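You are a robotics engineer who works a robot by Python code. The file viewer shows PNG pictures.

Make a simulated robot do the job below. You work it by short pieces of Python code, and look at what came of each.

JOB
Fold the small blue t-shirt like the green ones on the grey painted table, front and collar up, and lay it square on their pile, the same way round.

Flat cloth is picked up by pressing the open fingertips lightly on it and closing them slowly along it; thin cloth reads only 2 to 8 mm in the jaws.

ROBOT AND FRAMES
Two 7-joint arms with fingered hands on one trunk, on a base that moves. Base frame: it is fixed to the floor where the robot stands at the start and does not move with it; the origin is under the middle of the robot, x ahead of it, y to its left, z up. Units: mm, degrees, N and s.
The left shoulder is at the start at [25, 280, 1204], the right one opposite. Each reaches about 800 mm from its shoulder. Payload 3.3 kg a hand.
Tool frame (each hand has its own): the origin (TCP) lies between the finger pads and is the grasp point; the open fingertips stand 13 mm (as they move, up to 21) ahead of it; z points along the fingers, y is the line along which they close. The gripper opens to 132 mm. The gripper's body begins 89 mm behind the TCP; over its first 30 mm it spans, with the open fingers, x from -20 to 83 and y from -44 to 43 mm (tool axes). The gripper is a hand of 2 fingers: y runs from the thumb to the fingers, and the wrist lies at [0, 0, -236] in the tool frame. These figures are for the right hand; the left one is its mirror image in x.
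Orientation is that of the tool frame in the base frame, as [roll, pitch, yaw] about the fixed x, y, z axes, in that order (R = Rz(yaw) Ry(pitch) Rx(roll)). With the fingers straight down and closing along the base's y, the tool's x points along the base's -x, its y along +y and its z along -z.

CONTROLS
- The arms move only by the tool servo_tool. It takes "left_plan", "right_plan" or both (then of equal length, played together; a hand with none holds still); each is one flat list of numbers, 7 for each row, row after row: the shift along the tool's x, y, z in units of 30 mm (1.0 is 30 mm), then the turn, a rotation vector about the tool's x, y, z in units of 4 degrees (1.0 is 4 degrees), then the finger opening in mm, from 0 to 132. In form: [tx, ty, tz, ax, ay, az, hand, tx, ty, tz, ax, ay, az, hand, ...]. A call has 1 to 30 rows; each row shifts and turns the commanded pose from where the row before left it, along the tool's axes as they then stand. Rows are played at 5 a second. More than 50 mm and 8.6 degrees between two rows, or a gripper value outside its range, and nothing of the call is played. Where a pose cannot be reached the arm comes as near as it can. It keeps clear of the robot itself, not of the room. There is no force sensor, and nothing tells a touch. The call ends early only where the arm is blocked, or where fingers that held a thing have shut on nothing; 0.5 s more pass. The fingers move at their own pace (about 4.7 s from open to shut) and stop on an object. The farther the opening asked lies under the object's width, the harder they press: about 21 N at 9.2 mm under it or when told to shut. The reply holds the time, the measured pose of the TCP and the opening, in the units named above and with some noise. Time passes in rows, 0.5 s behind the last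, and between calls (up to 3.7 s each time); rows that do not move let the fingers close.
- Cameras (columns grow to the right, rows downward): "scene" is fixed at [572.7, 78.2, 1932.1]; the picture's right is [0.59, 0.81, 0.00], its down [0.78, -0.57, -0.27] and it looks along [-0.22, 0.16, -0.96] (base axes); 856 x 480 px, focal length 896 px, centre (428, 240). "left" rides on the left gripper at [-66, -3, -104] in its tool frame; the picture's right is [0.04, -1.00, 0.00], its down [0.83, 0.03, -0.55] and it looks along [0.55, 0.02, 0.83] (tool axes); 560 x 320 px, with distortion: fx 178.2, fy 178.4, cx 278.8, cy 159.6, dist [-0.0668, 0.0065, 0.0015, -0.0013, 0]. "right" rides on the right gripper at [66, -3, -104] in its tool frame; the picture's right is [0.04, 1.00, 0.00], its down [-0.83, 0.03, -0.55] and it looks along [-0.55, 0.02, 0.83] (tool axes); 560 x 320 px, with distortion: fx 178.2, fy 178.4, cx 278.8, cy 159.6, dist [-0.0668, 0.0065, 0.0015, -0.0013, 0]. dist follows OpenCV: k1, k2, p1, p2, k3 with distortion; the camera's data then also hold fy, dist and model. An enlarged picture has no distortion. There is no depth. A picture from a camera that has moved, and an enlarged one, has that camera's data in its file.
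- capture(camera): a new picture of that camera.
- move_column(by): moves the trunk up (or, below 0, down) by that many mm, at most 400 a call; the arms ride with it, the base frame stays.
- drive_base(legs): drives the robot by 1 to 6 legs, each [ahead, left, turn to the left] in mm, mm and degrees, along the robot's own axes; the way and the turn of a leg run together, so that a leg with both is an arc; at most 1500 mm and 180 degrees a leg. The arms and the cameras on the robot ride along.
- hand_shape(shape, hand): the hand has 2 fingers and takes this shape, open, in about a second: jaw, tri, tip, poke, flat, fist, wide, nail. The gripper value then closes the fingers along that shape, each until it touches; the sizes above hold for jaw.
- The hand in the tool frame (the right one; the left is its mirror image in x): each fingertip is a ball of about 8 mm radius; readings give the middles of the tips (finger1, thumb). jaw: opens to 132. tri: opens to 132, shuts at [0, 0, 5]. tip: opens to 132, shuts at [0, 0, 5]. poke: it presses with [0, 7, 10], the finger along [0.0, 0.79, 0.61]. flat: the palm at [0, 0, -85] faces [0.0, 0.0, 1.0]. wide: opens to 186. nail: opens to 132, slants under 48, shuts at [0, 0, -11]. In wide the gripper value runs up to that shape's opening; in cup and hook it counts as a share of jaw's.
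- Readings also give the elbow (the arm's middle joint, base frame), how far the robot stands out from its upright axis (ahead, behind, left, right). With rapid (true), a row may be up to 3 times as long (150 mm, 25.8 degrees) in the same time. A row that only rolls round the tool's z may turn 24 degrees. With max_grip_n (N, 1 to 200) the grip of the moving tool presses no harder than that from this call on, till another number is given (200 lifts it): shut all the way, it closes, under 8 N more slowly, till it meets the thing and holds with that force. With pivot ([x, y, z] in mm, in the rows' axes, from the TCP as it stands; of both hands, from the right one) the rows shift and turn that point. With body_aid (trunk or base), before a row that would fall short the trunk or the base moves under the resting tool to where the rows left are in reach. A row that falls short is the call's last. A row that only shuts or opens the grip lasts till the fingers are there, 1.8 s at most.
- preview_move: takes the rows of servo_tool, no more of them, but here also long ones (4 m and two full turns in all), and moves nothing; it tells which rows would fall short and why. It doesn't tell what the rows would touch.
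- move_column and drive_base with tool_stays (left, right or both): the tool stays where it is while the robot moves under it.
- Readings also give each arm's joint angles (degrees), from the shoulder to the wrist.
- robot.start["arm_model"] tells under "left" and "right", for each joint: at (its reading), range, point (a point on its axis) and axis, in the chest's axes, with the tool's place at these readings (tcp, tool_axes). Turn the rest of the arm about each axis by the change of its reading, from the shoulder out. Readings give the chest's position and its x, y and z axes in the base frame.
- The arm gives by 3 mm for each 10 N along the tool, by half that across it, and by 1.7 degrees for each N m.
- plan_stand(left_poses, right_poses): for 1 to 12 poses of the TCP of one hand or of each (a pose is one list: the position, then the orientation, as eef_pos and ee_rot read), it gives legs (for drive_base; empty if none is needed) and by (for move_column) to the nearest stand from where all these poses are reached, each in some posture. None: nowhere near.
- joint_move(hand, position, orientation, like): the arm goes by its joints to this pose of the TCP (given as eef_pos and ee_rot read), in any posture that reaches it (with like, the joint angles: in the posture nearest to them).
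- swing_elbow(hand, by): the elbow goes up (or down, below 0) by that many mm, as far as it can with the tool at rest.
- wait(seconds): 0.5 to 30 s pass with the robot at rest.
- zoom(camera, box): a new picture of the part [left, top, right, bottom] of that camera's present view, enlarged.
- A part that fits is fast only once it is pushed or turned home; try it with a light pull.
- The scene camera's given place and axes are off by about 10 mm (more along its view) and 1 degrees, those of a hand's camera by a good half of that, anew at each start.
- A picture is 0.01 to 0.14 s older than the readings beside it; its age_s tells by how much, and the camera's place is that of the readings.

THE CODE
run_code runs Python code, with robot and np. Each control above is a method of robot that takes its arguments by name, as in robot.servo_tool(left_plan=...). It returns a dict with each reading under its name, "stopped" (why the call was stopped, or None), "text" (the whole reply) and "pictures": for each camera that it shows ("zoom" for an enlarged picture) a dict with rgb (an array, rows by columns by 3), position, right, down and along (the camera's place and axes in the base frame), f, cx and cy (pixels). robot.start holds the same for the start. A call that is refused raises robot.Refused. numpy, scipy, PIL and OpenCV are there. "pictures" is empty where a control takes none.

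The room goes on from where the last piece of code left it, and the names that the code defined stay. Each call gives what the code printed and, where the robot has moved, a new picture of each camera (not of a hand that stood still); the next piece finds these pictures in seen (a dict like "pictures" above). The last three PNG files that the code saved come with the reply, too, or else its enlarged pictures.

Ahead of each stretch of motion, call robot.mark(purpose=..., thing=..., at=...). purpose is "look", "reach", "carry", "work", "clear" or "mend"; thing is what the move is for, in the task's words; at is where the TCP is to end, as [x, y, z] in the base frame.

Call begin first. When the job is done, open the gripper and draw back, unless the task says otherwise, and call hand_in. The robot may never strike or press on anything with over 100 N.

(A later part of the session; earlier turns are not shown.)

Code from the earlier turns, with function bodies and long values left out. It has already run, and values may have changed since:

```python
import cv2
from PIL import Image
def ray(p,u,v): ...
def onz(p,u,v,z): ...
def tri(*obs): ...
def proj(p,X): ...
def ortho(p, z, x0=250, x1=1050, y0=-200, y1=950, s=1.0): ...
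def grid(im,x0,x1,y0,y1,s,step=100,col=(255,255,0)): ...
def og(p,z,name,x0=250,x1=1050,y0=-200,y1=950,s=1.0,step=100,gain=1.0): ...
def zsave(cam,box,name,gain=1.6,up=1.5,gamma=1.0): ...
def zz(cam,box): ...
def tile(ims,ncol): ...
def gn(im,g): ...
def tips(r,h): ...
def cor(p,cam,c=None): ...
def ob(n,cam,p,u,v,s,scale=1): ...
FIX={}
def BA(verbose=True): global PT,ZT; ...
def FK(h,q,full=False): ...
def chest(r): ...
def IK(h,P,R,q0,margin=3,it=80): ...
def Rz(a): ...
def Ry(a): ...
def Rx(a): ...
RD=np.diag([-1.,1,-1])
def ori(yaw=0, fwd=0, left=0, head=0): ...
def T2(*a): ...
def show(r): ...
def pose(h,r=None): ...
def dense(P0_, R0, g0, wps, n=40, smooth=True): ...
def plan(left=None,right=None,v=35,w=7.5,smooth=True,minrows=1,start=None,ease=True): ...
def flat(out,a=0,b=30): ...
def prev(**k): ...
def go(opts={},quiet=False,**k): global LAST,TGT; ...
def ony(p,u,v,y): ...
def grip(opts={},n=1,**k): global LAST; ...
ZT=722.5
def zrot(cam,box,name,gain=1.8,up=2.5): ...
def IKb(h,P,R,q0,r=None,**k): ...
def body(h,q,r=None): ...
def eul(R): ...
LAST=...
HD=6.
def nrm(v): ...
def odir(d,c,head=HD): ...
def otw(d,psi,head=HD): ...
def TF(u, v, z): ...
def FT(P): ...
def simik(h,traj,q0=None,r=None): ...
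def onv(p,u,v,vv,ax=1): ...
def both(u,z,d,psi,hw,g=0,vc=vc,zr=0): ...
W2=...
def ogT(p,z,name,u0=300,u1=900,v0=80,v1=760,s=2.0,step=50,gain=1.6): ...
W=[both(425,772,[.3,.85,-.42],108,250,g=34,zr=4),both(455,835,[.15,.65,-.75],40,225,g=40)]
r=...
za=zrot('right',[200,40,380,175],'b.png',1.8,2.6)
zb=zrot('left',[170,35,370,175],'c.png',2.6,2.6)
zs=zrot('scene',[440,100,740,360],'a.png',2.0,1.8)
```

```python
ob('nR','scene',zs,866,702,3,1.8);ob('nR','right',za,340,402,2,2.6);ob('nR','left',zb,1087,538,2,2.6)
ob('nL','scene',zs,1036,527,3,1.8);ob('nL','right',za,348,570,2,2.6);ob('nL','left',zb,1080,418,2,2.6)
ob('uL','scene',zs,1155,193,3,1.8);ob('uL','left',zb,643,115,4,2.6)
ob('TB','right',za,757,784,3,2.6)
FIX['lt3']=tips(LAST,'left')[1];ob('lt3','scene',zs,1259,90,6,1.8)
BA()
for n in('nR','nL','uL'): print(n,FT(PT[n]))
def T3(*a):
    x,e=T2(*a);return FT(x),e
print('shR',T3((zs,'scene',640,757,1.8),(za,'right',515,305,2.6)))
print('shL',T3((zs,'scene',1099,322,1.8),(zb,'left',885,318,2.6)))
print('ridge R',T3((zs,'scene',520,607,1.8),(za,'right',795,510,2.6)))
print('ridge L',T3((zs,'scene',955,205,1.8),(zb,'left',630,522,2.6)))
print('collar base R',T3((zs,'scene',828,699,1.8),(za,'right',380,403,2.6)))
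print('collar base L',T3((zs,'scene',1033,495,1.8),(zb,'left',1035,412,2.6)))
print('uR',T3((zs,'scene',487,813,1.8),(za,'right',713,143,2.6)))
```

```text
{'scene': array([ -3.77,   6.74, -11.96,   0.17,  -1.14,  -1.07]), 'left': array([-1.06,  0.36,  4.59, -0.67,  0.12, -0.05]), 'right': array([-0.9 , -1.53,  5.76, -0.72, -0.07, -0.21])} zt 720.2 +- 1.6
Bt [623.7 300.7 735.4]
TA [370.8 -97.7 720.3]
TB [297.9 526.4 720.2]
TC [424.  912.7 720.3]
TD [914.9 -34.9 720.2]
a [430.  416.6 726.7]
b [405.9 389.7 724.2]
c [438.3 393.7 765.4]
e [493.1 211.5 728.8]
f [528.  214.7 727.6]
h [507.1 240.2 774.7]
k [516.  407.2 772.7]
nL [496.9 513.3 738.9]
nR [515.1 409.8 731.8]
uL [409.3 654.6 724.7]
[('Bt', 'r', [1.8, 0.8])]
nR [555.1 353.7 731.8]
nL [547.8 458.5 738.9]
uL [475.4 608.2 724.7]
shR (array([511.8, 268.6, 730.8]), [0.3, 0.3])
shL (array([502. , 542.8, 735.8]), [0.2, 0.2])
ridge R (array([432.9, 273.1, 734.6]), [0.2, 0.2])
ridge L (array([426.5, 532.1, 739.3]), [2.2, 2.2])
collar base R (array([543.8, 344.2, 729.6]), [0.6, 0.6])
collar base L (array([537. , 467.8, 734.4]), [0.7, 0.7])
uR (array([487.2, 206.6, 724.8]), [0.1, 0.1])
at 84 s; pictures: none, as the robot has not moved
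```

```python
def O(yaw=0,fwd=0,left=0): return ori(yaw,fwd,left,HD)
Gn=TF(536,460,742.5)
WA=[(TF(510,500,820),O(25,0,-8),40),(Gn+[0,0,25],O(0,0,0),40)]
WB=[(Gn,O(0),40)]
WC=[(TF(515,460,795),O(0,0),0),(TF(440,458,828),O(0,-8),0),(TF(370,456,800),O(0,-18),0),(TF(338,455,765),O(0,-25),0)]
out,traj=plan(left=WA+WB+WC,v=25,w=8)
print(simik('left',traj['left'])[::3].round())
r=prev(left=WA+WB+WC,v=25,w=8)
```

```text
[[  95.   79. -102.  123.  -46.   17.  -66.    0.]
 [ 100.   57. -100.  119.  -56.   11.  -64.    0.]
 [ 105.   31. -103.  107.  -66.   11.  -69.    0.]
 [ 105.    9. -110.   88.  -68.   13.  -88.    0.]
 [ 101.    1. -117.   79.  -65.   13. -101.    1.]
 [ 108.    5. -110.   91.  -71.   17.  -93.    0.]
 [ 108.    7. -104.  103.  -74.   22.  -84.    0.]
 [ 101.    7. -104.  108.  -71.   22.  -79.    0.]]
23 rows: every row is in reach
left fingertips at the last pose, as now bent (base frame): [[283.0, 515.0, 760.0], [289.0, 458.0, 760.0]]
at 84 s; pictures: scene
```

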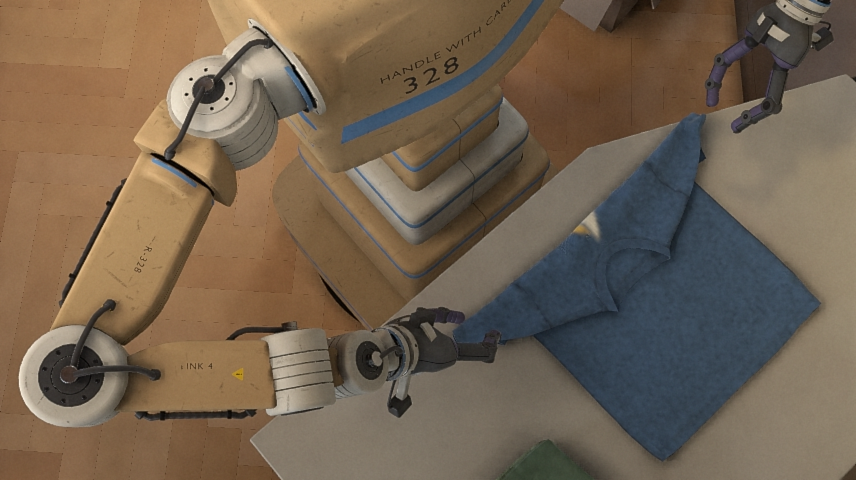

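```python
ZT=721.5
Gn=TF(536,460,741)
robot.mark(purpose='reach',thing='small blue t-shirt, collar',at=Gn.round().tolist())
r=go(left=[(TF(510,510,820),O(25,0,-8),42),(Gn+[0,0,25],O(0,0,0),42)],v=28,w=8.3)
za=zrot('left',[200,70,360,190],'a.png',2.2,2.5)
print(proj(cor(za,'left'),[PT['nL'],PT['nR']])*2.5)
print(proj(cor(za,'left'),tips(r,'left')-[0,0,33])*2.5)
```

```text
t 87.2 stopped None
left [484.8, 513.1, 766.0] [-179.9, -0.1, -174.0] w 41.8 q [104.3, 1.5, -116.4, 82.1, -65.3, 14.2, -98.8] el [372.0, 672.0, 1146.0]
right [434.4, 218.5, 834.2] [-151.8, 32.1, -51.9] w 38.6 q [99.6, 69.7, -108.3, 130.2, -39.3, 6.4, -54.4] el [295.0, -147.0, 1108.0]
base [78.4, 378.8, 6.1] chest [96.7, 377.3, 1103.2]
left err [-0.2 -0.4  0. ] 0.1
[[ 705.41994358  341.90787589]
 [1604.13967153  224.88465257]]
[[483.05369625 410.24834976]
 [932.57925366 392.79735247]]
at 87 s; pictures: scene, left, a.png
```

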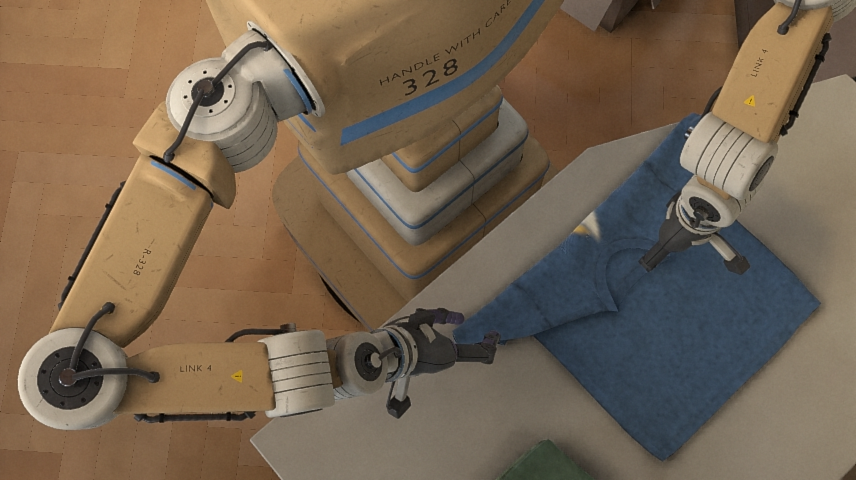

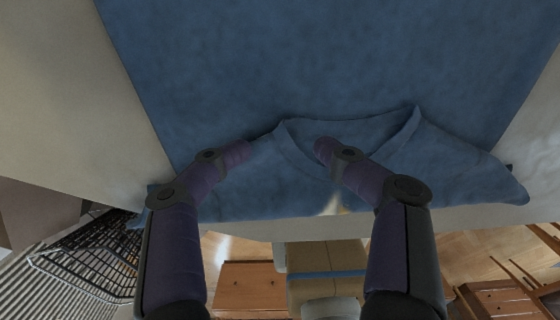

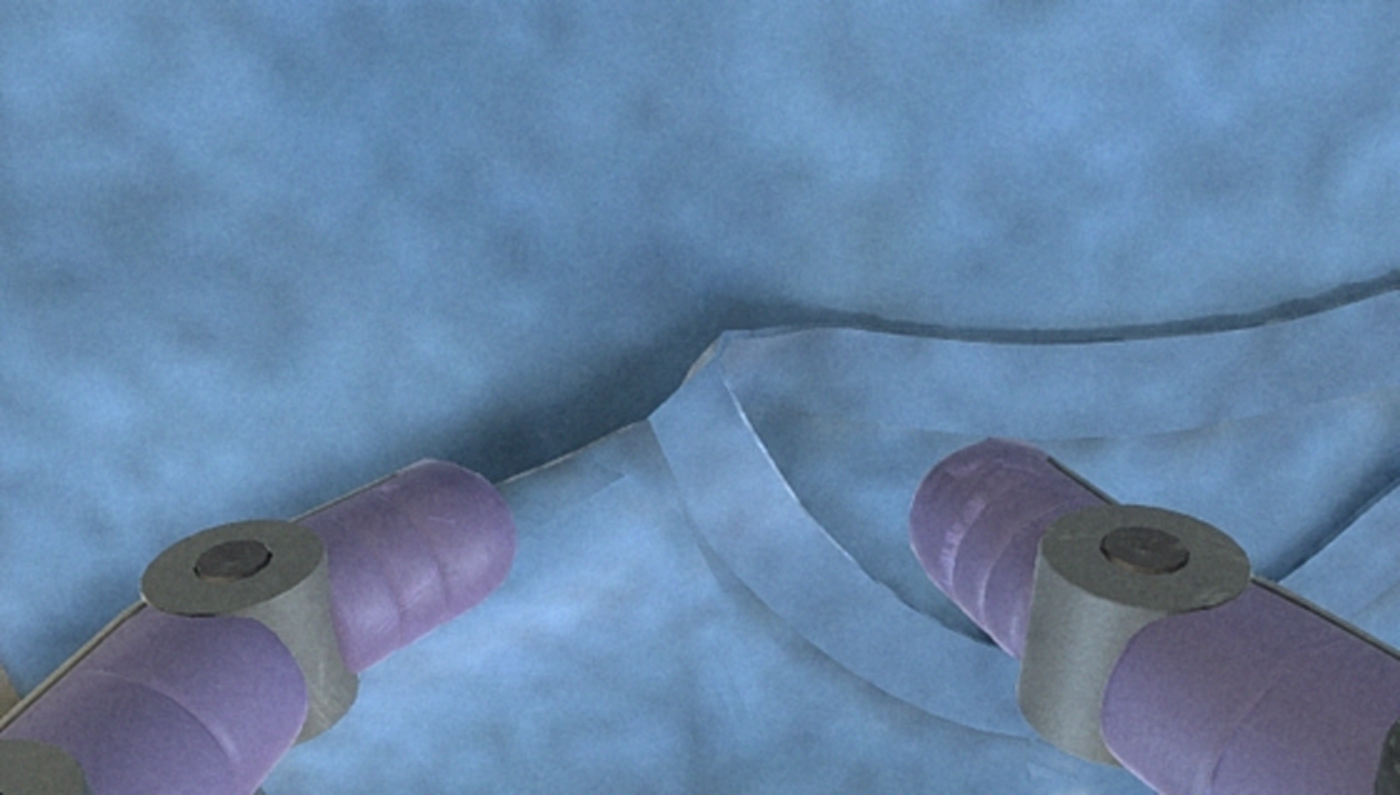

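```python
Gn=TF(534,459,741)
r=go(left=[(Gn,O(0),42)],v=12)
r=grip(left=0,n=2);print(r['left_fingertips'])
za=zrot('left',[200,70,360,190],'a.png',2.2,2.5)
```

```text
t 88.5 stopped None
left [483.1, 512.0, 740.6] [-180.0, -0.1, -174.0] w 41.8 q [101.0, 0.7, -118.0, 80.4, -63.4, 12.0, -99.3] el [373.9, 668.0, 1129.0]
right [434.3, 218.5, 834.2] [-151.8, 32.0, -51.9] w 38.6 q [99.6, 69.7, -108.3, 130.2, -39.3, 6.3, -54.4] el [295.0, -147.0, 1108.0]
base [78.4, 378.8, 6.1] chest [96.7, 377.4, 1103.2]
left err [ 0.  -0.3 -0.4] 0.1
t 90.8 stopped None
left [483.0, 511.9, 740.6] [-179.9, -0.1, -174.0] w 0.0 q [101.1, 0.7, -118.0, 80.4, -63.4, 12.0, -99.3] el [373.9, 668.0, 1129.0]
right [434.3, 218.5, 834.2] [-151.8, 32.1, -51.9] w 38.6 q [99.6, 69.7, -108.3, 130.2, -39.3, 6.4, -54.4] el [295.0, -147.0, 1108.0]
base [78.4, 378.8, 6.1] chest [96.7, 377.3, 1103.2]
[[-0.2, 9.4, 6.2], [0.4, -7.2, 6.8]]
at 91 s; pictures: scene, left, a.png
```

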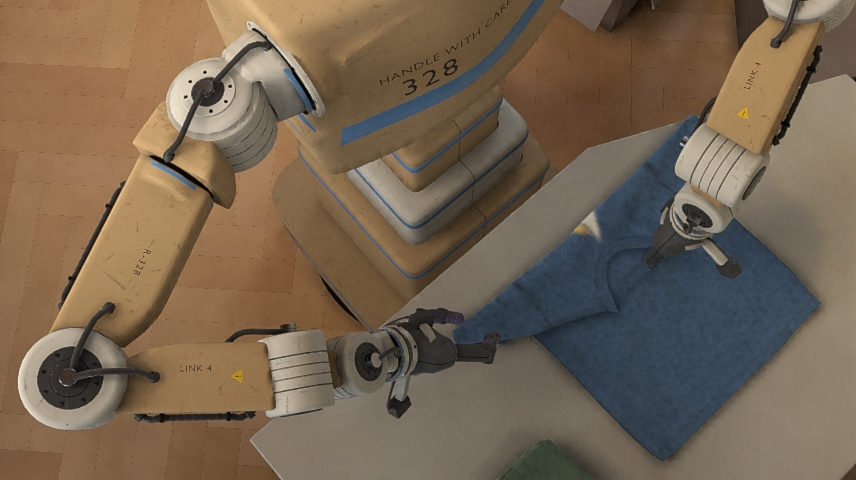

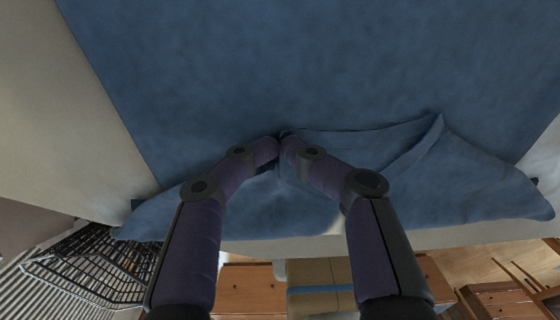

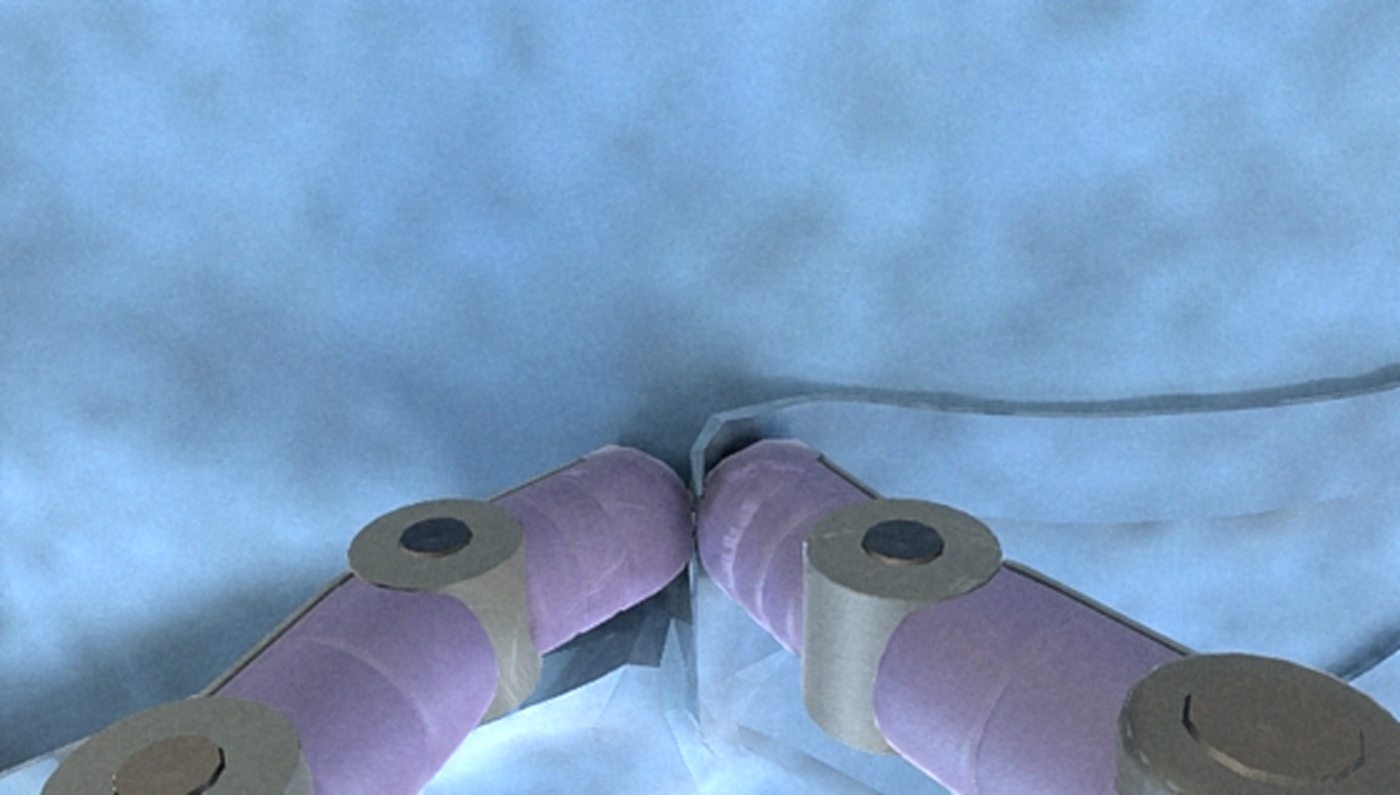

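```python
robot.mark(purpose='work',thing='small blue t-shirt: turn the flopped collar part out flat',at=TF(338,455,765).round().tolist())
r=go(left=[(TF(512,459,795),O(0,0),0),(TF(440,458,830),O(0,-8),0),(TF(400,457,822),O(0,-13),0)],v=22)
pc=robot.capture(camera='right')['pictures']['right']
Image.fromarray(cv2.resize(gn(pc['rgb'],1.6),None,fx=2.2,fy=2.2)).save('a.png')
```

```text
t 93.3 stopped None
left [349.7, 496.7, 822.2] [179.5, -12.9, -174.0] w 0.0 q [111.7, 6.5, -107.9, 109.1, -66.8, 24.7, -77.3] el [361.0, 695.0, 1186.0]
right [434.3, 218.5, 834.2] [-151.8, 32.0, -51.9] w 38.6 q [99.7, 69.7, -108.2, 130.2, -39.4, 6.5, -54.3] el [295.0, -147.0, 1107.0]
base [78.4, 378.8, 6.1] chest [96.4, 377.4, 1102.6]
left err [-0.3  0.4  0.2] 0.5
at 94 s; pictures: scene, left, a.png
```

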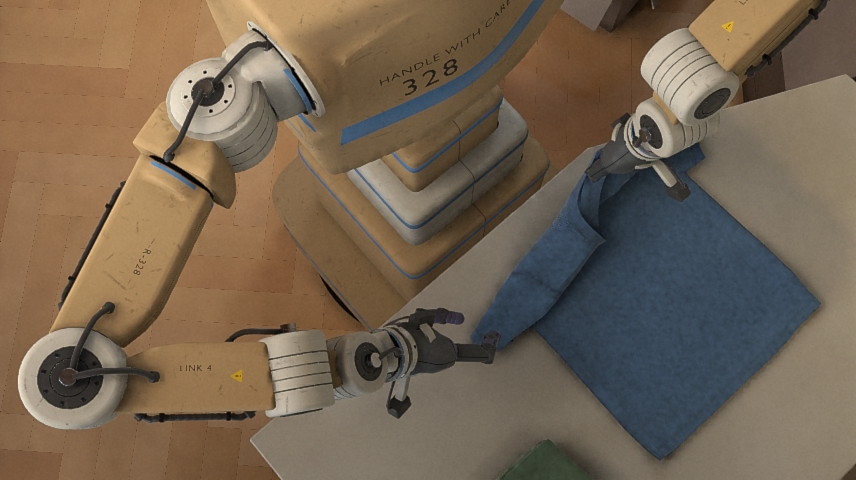

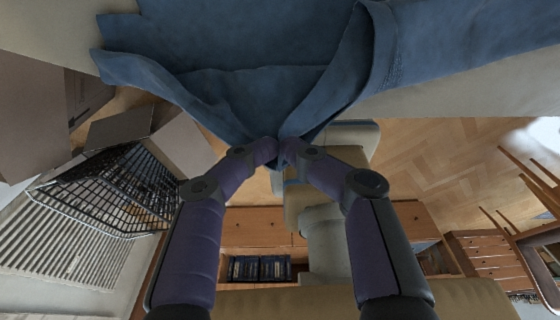

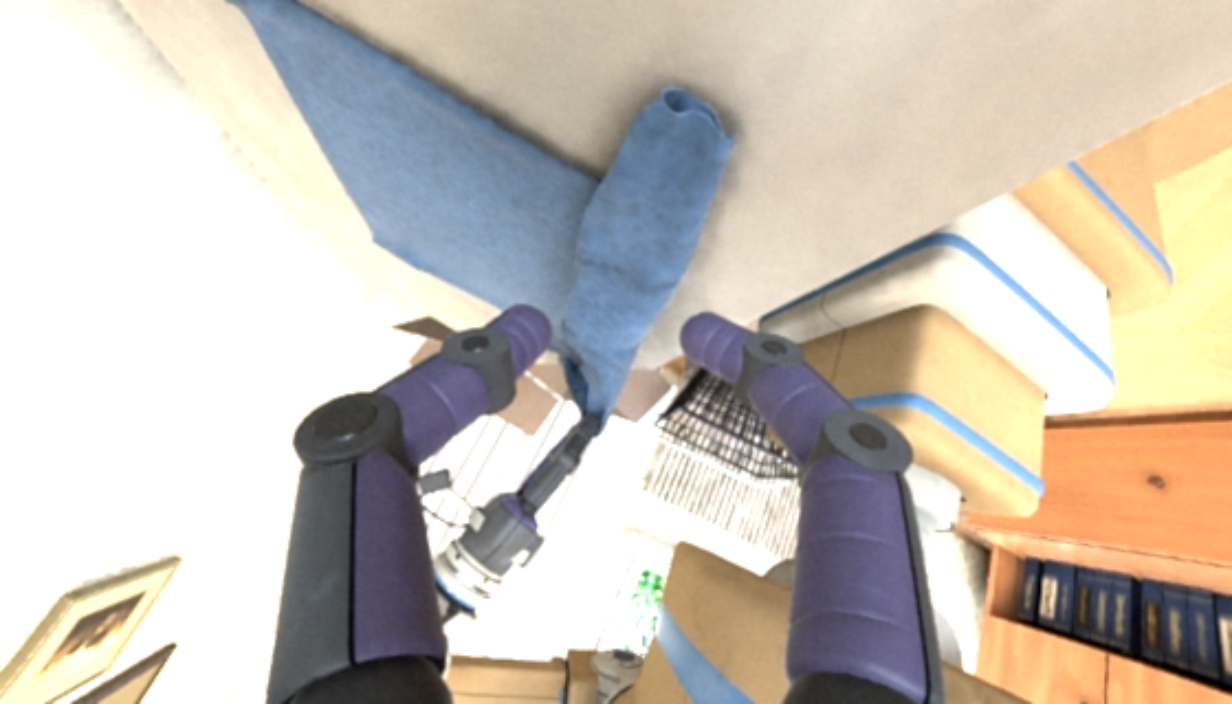

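```python
za=zrot('right',[225,30,365,205],'b.png',1.8,2.6)
zs=zrot('scene',[440,130,720,370],'a.png',2.0,1.8)
zb=zrot('left',[230,0,480,150],'c.png',2.4,2.4)
```

```text
at 94 s; pictures: b.png, a.png, c.png
```

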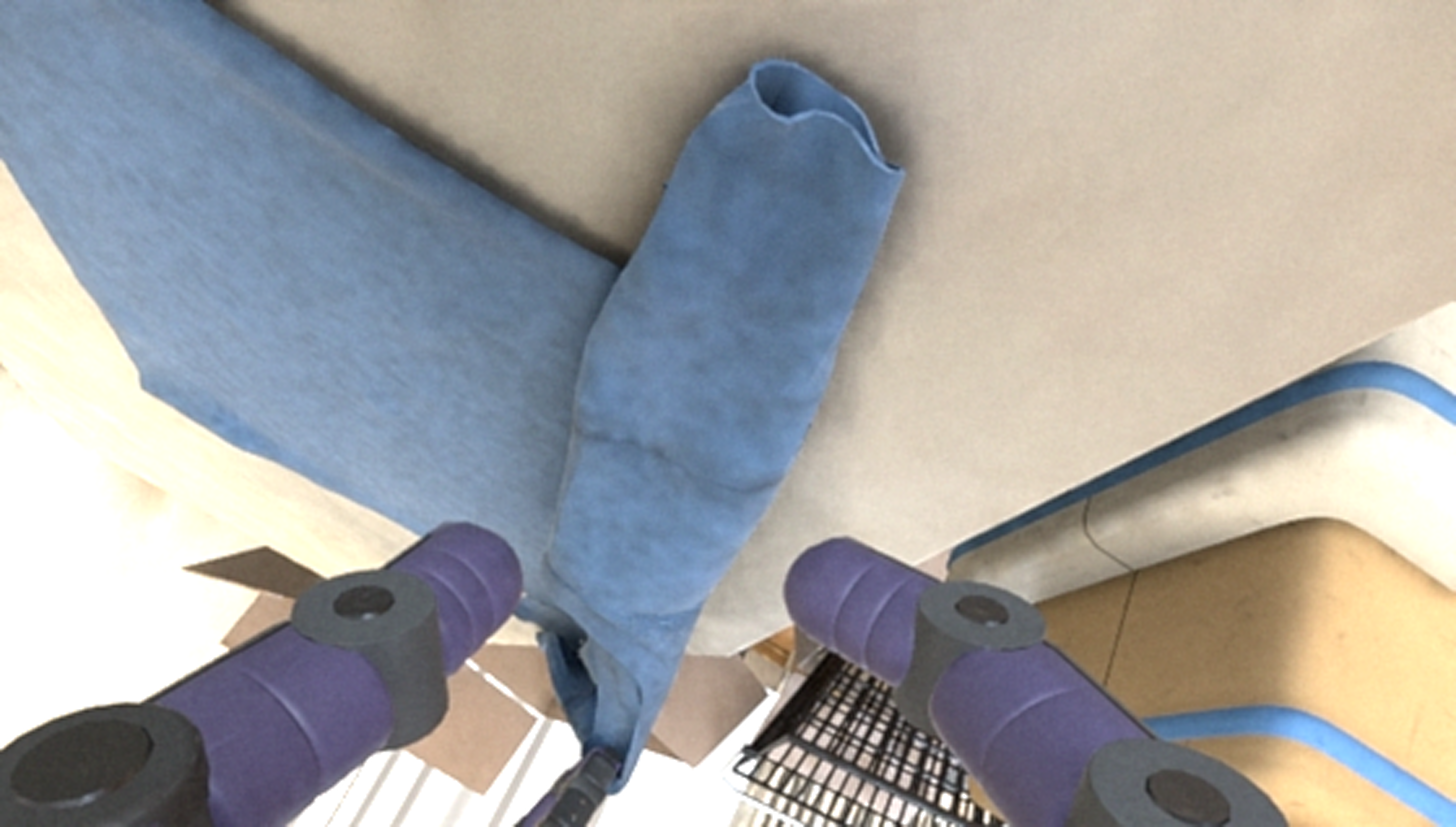

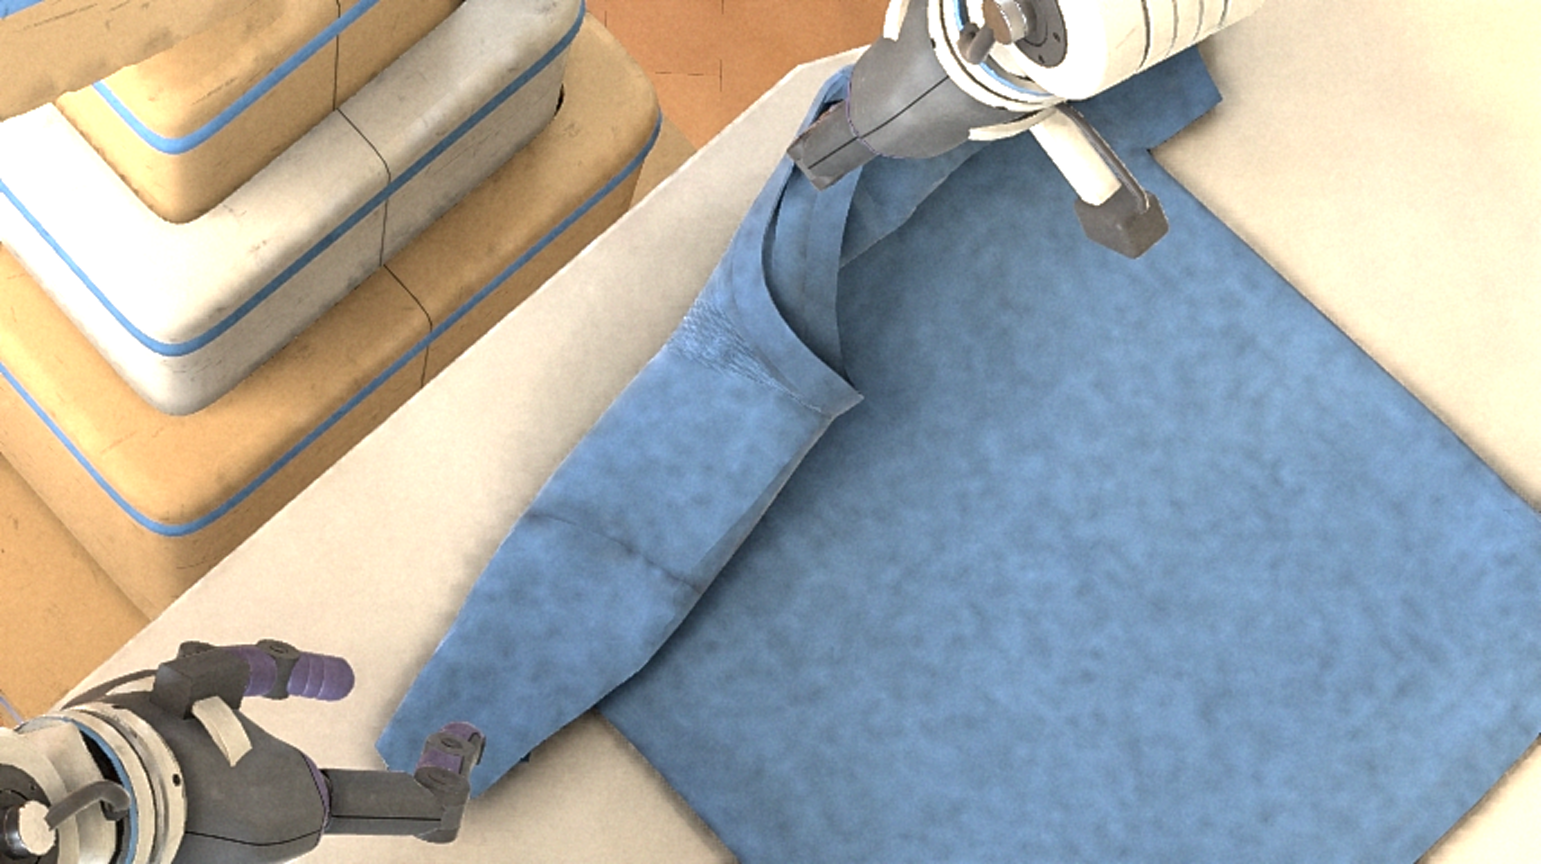

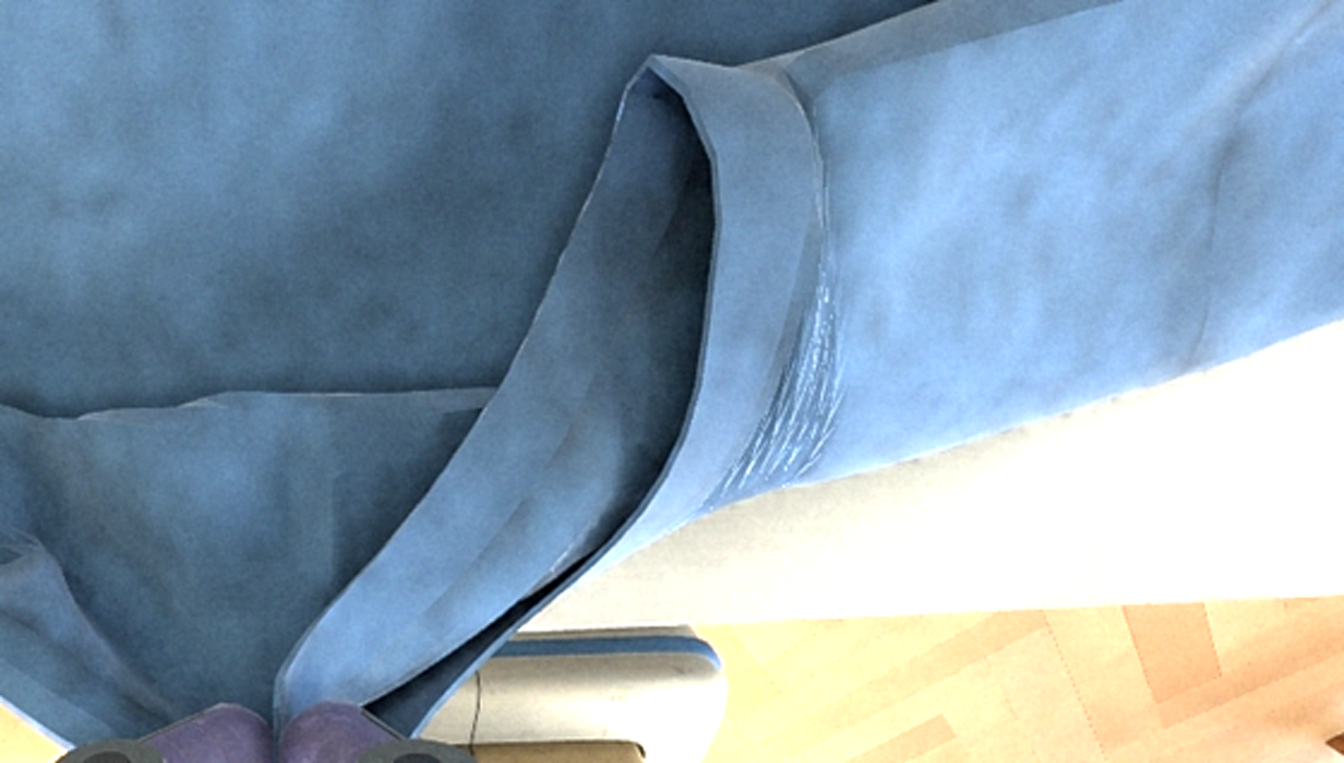

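```python
print('nR',T3((zs,'scene',863,398,1.8),(za,'right',540,635,2.6),(zb,'left',655,57,2.4)))
print('nR',T3((zs,'scene',863,398,1.8),(zb,'left',655,57,2.4)))
print('shR',T3((zs,'scene',700,592,1.8),(za,'right',578,432,2.6)))
print('bend',T3((zs,'scene',642,670,1.8),(za,'right',590,325,2.6)))
print('ridge',T3((zs,'scene',525,515,1.8),(za,'right',780,485,2.6)))
print('base',T3((zs,'scene',833,417,1.8),(zb,'left',785,68,2.4)))
```

```text
nR (array([469.2, 403.4, 780.7]), [10.3, 13.5, 9.5])
nR (array([473.6, 402.5, 756.8]), [0.3, 0.3])
shR (array([485. , 307.5, 743.6]), [2.0, 2.0])
bend (array([494.1, 273.3, 729.4]), [0.4, 0.4])
ridge (array([420. , 278.3, 738.9]), [0.7, 0.7])
base (array([472.1, 386.8, 762.8]), [0.3, 0.3])
at 94 s; pictures: none, as the robot has not moved
```

```python
def OP(psi,lean): return Rz(HD)@Ry(-psi)@Rx(lean)@Rz(90)@RD   # closing along u, lean inward, then turned about v
Rg=OP(-35,45);dz=Rg[:,2];print(FT(dz*100))
G=TF(467,338,756)
WA=[(TF(490,270,810),OP(-15,42),32),(G-30*dz+TF(6,0,0),Rg,32),(G,Rg,32)]
WRc=[(TF(440,338,800),OP(-10,48),0),(TF(385,335,795),OP(10,52),0),(TF(338,328,752),OP(20,58),0)]
WLc=[(TF(385,458,818),O(0,-15),0),(TF(350,458,790),O(0,-20),0),(TF(322,458,752),O(0,-25),0)]
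out,traj=plan(right=WA+WRc,v=25,w=8)
print(simik('right',traj['right'])[::3].round())
pl=pose('left')
r=prev(right=WA+WRc,left=[(pl[0],pl[1],0)]*3+WLc,v=25,w=8)
```

```text
[-40.6  70.7 -57.9]
[[  99.   69. -108.  129.  -39.    7.  -54.    0.]
 [  98.   51. -107.  115.  -41.   15.  -33.    0.]
 [  93.   37. -105.   96.  -42.   29.  -17.    0.]
 [  83.   21. -107.   71.  -42.   47.  -13.    0.]
 [  83.   32. -101.   99.  -37.   21.  -12.    0.]
 [  78.   43. -102.  128.  -27.  -12.  -25.    0.]
 [  54.   51. -106.  134.   -2.  -23.  -68.    0.]]
19 rows: every row is in reach
left fingertips at the last pose, as now bent (base frame): [[269.0, 497.0, 745.0], [271.0, 481.0, 746.0]]
right fingertips at the last pose, as now bent (base frame): [[277.0, 366.0, 740.0], [329.0, 370.0, 759.0]]
at 94 s; pictures: scene
```

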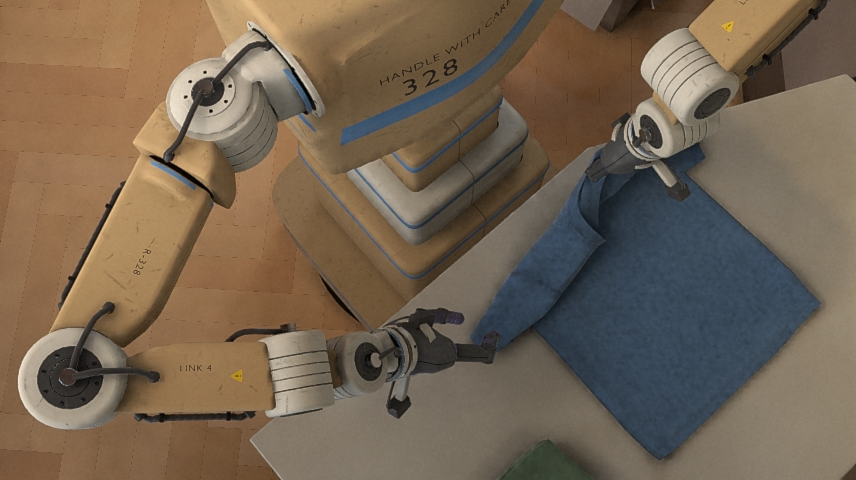

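```python
robot.mark(purpose='reach',thing='small blue t-shirt, right shoulder',at=G.round().tolist())
r=go(right=WA,v=22,w=8.3)
za=zrot('right',[200,90,360,210],'b.png',1.8,2.4)
zs=zrot('scene',[470,190,650,330],'a.png',2.0,1.5)
```

```text
t 96.2 stopped None
left [349.9, 497.1, 821.9] [179.6, -12.9, -174.0] w 0.0 q [111.7, 6.4, -107.8, 109.1, -66.9, 24.6, -77.2] el [361.0, 694.0, 1186.0]
right [429.6, 386.4, 756.6] [135.1, 35.6, -113.8] w 30.4 q [80.9, 21.9, -104.9, 76.0, -40.9, 42.1, -11.7] el [421.0, 48.0, 1034.0]
base [78.4, 378.8, 6.1] chest [97.2, 378.5, 1102.5]
right err [0.5 1.4 0.6] 0.3
at 96 s; pictures: scene, right, b.png, a.png
```

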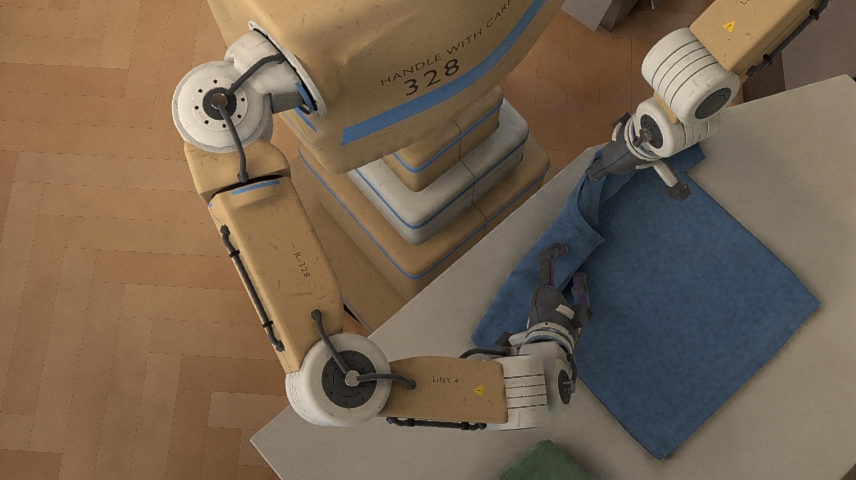

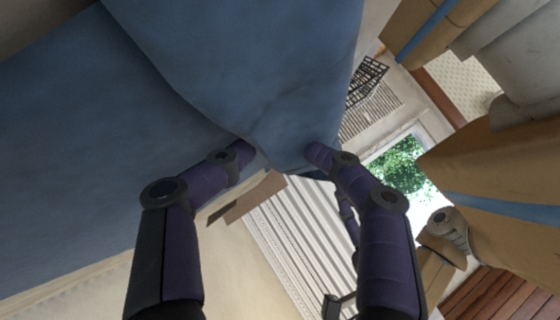

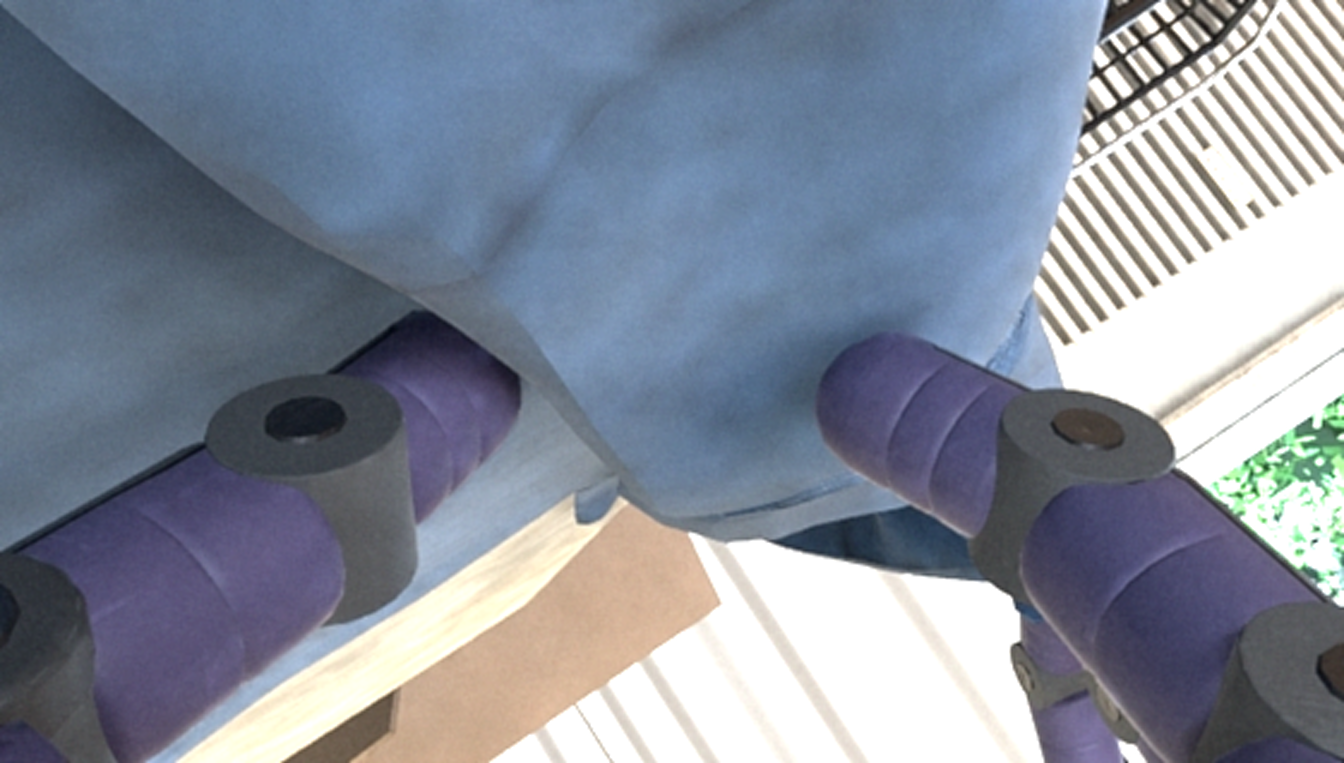

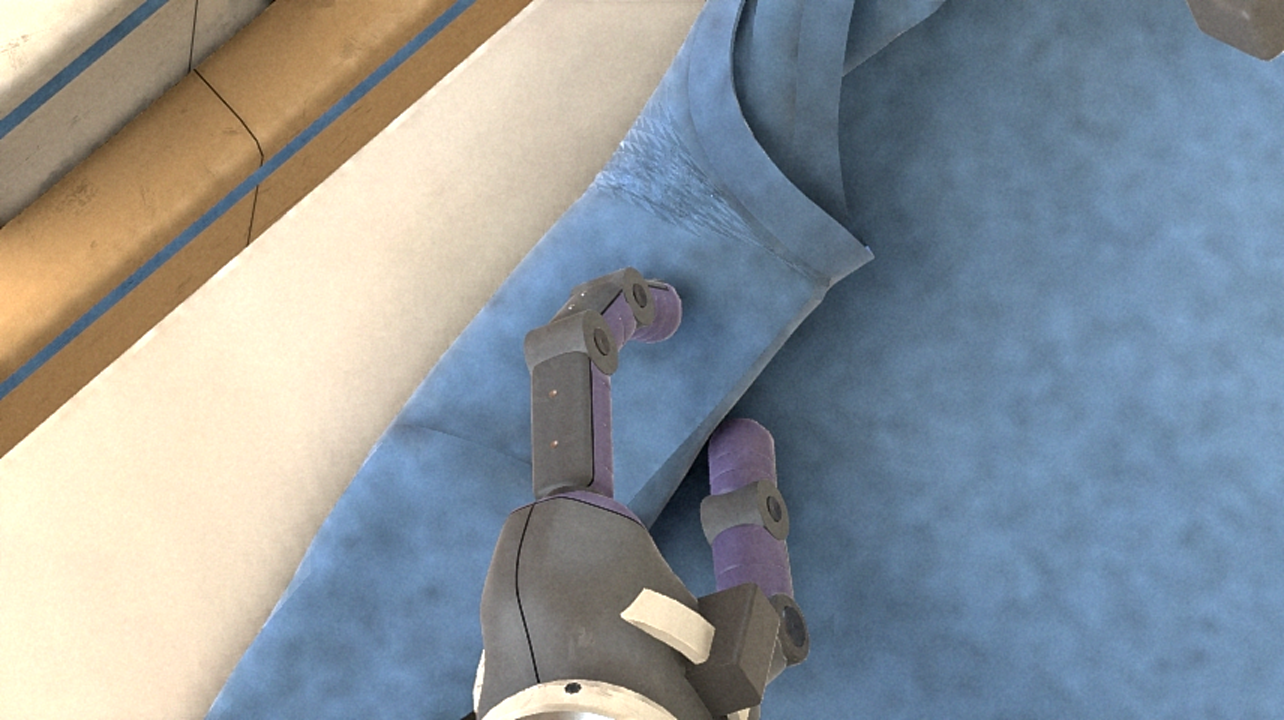

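```python
r=grip(right=0,n=2);print(r['right_fingertips'])
za=zrot('right',[200,90,360,210],'b.png',1.8,2.0)
WRc=[(TF(440,338,800),OP(-10,46),0),(TF(385,335,798),OP(10,47),0),(TF(345,328,765),OP(20,48),0)]
WLc=[(TF(388,458,818),O(0,-15),0),(TF(355,458,795),O(0,-20),0),(TF(328,458,765),O(0,-25),0)]
robot.mark(purpose='work',thing='small blue t-shirt: turn the flopped collar part out flat',at=WRc[-1][0].round().tolist())
r=go(right=WRc,left=WLc,v=20,w=8)
zs=zz('scene',[400,80,856,480]);ogT(cor(zs,'scene'),ZT+5,'a.png',u0=250,u1=800)
```

```text
t 98.3 stopped None
left [349.9, 497.1, 821.9] [179.6, -12.9, -174.0] w 0.0 q [111.7, 6.4, -107.8, 109.1, -66.9, 24.6, -77.2] el [361.0, 694.0, 1186.0]
right [429.7, 386.2, 756.6] [135.2, 35.6, -113.8] w 0.0 q [80.9, 21.9, -104.9, 76.0, -40.9, 42.0, -11.7] el [420.9, 48.0, 1035.0]
base [78.4, 378.8, 6.1] chest [97.2, 378.6, 1102.5]
[[-0.4, 8.7, 7.3], [-0.1, -5.9, 6.3]]
t 101.3 stopped None
left [277.8, 489.3, 764.7] [-179.5, -25.0, -174.4] w 0.0 q [99.4, 6.3, -110.9, 110.7, -62.7, 22.6, -76.1] el [372.0, 696.0, 1123.0]
right [308.6, 362.9, 764.5] [-151.7, 44.2, -63.4] w 0.0 q [55.9, 47.3, -104.2, 141.0, -9.6, -41.3, -60.9] el [329.0, -75.0, 964.0]
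base [78.4, 378.8, 6.1] chest [96.1, 378.0, 1102.6]
left err [-0.5 -0.5 -0.3] 0.5
right err [-0.2  0.6 -0.5] 0.2
at 102 s; pictures: scene, right, left, b.png, a.png
```

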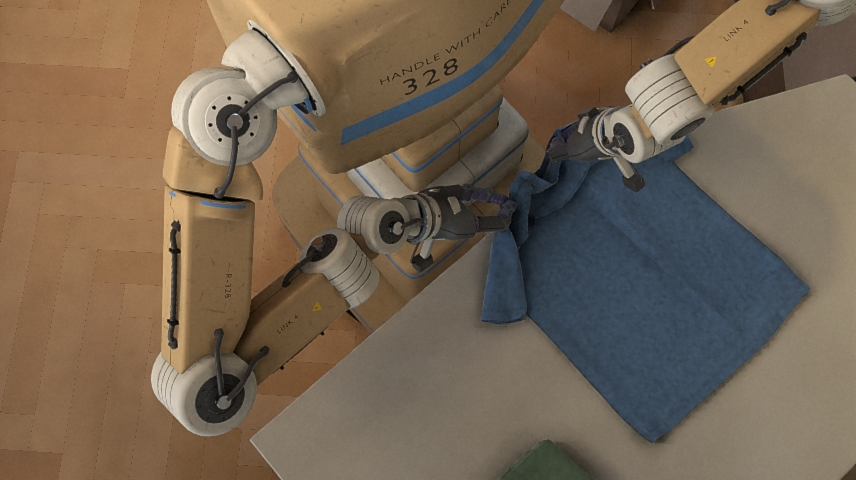

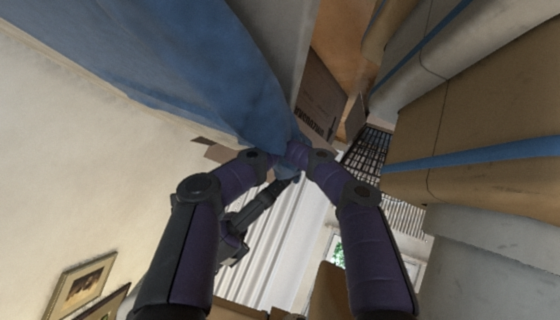

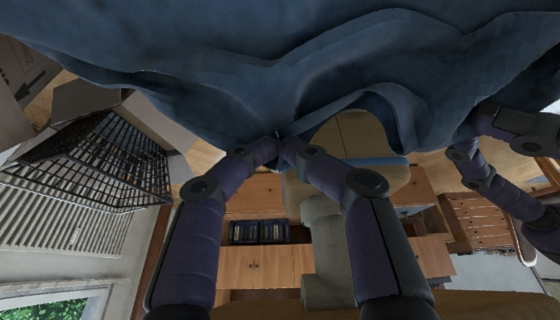

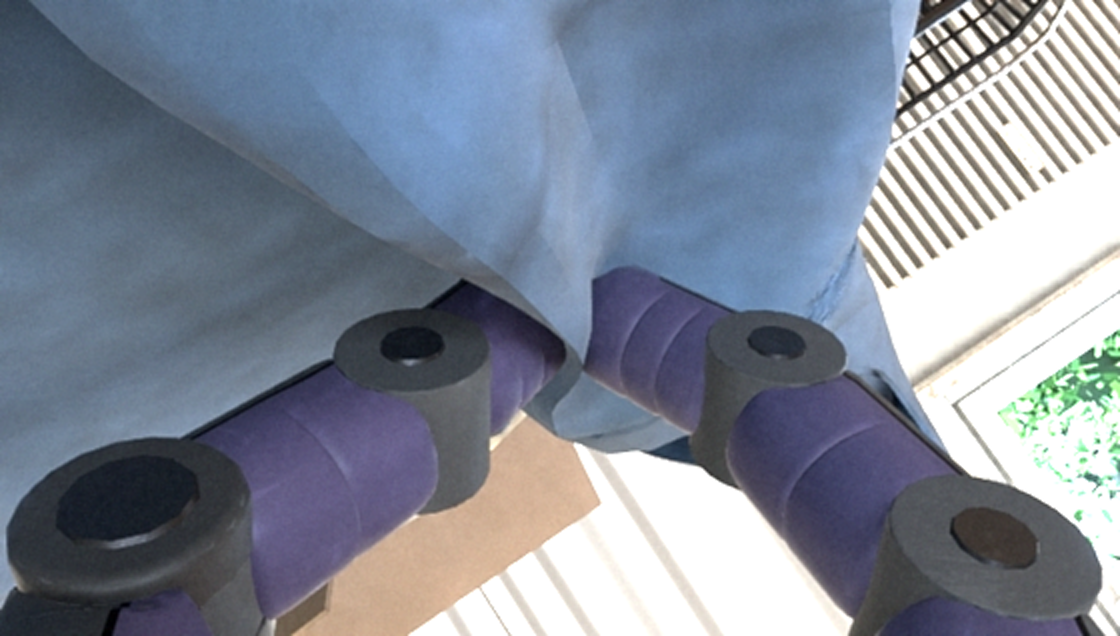

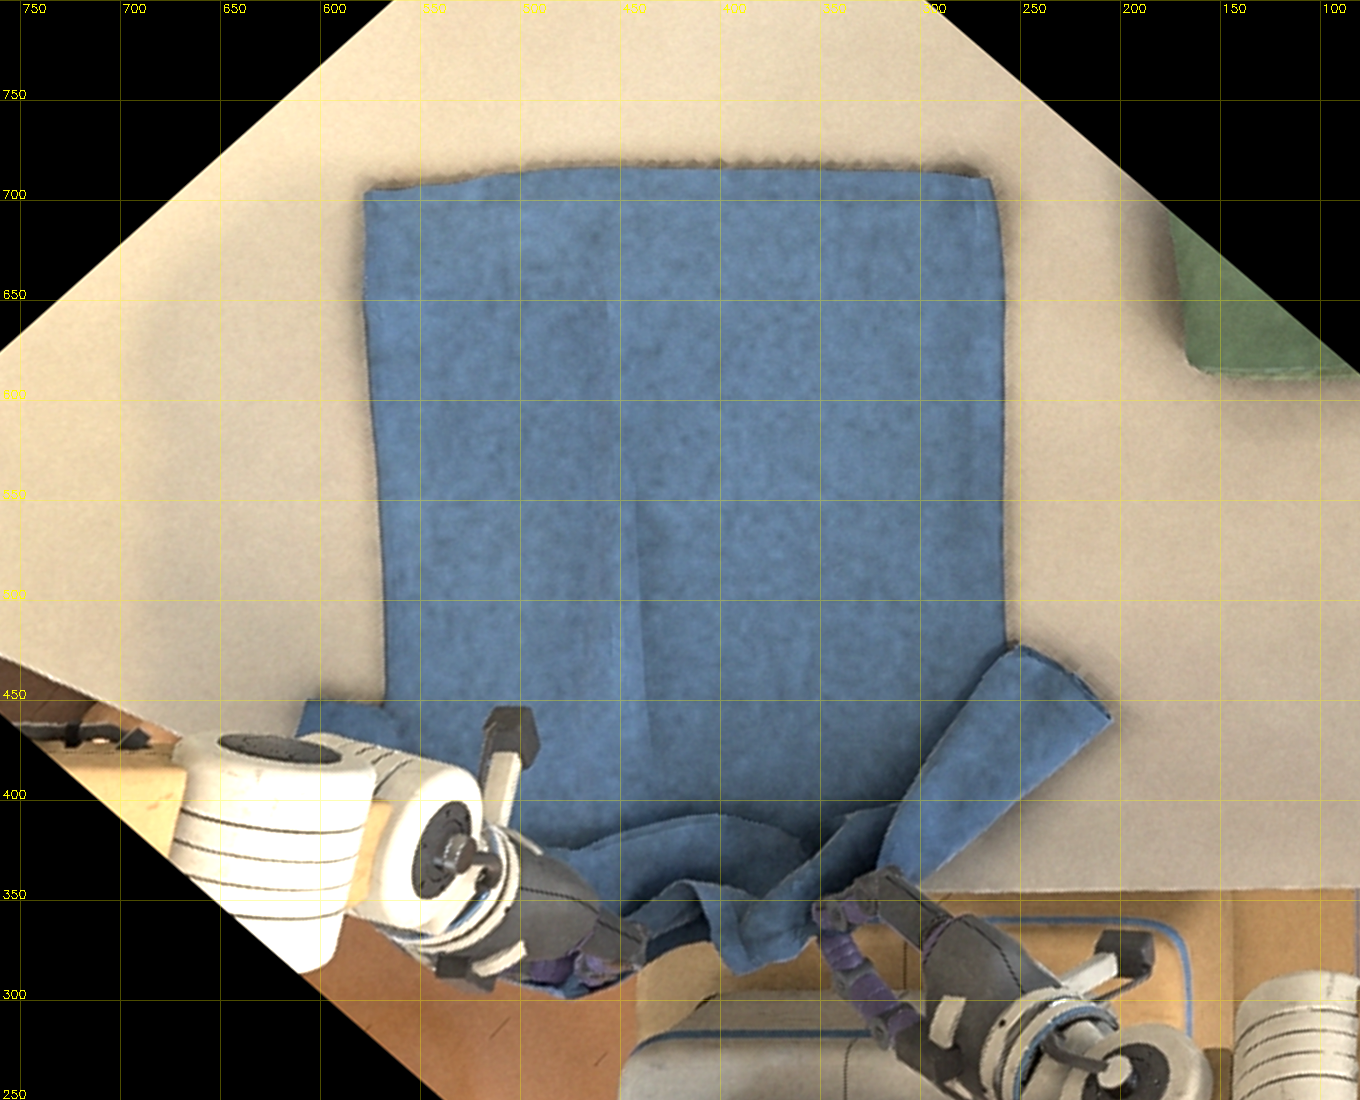

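```python
WRc=[(TF(338,303,768),otw([.15,.82,-.55],55),0),(TF(328,280,748),otw([0,.9,-.43],95),0)]
WLc=[(TF(310,463,765),O(0,-27),0),(TF(292,468,750),O(0,-30),0)]
r=prev(right=WRc,left=WLc,v=20,w=8)
if 'every row is in reach' in r['text']:
    robot.mark(purpose='work',thing='small blue t-shirt: smooth the shoulders out',at=WRc[-1][0].round().tolist())
    r=go(right=WRc,left=WLc,v=20,w=8)
    zs=zz('scene',[400,80,856,480]);ogT(cor(zs,'scene'),ZT+5,'a.png',u0=250,u1=800)
```

```text
12 rows: every row is in reach
left fingertips at the last pose, as now bent (base frame): [[237.0, 504.0, 744.0], [239.0, 489.0, 745.0]]
right fingertips at the last pose, as now bent (base frame): [[298.0, 315.0, 737.0], [296.0, 320.0, 751.0]]
t 104.4 stopped None
left [241.8, 495.4, 750.2] [179.8, -30.2, -173.5] w 0.0 q [94.9, 7.6, -112.2, 113.0, -61.6, 22.0, -74.9] el [372.0, 702.0, 1100.0]
right [296.4, 313.5, 747.7] [-115.3, -5.2, 8.3] w 0.0 q [52.9, 61.4, -105.9, 125.7, -7.2, 6.0, -151.0] el [286.0, -127.0, 991.0]
base [78.4, 378.8, 6.1] chest [96.0, 377.7, 1103.1]
left err [ 0.3 -0.6  0.2] 0.5
right err [-0.5  0.7 -0.3] 0.4
at 105 s; pictures: scene, right, left, a.png
```

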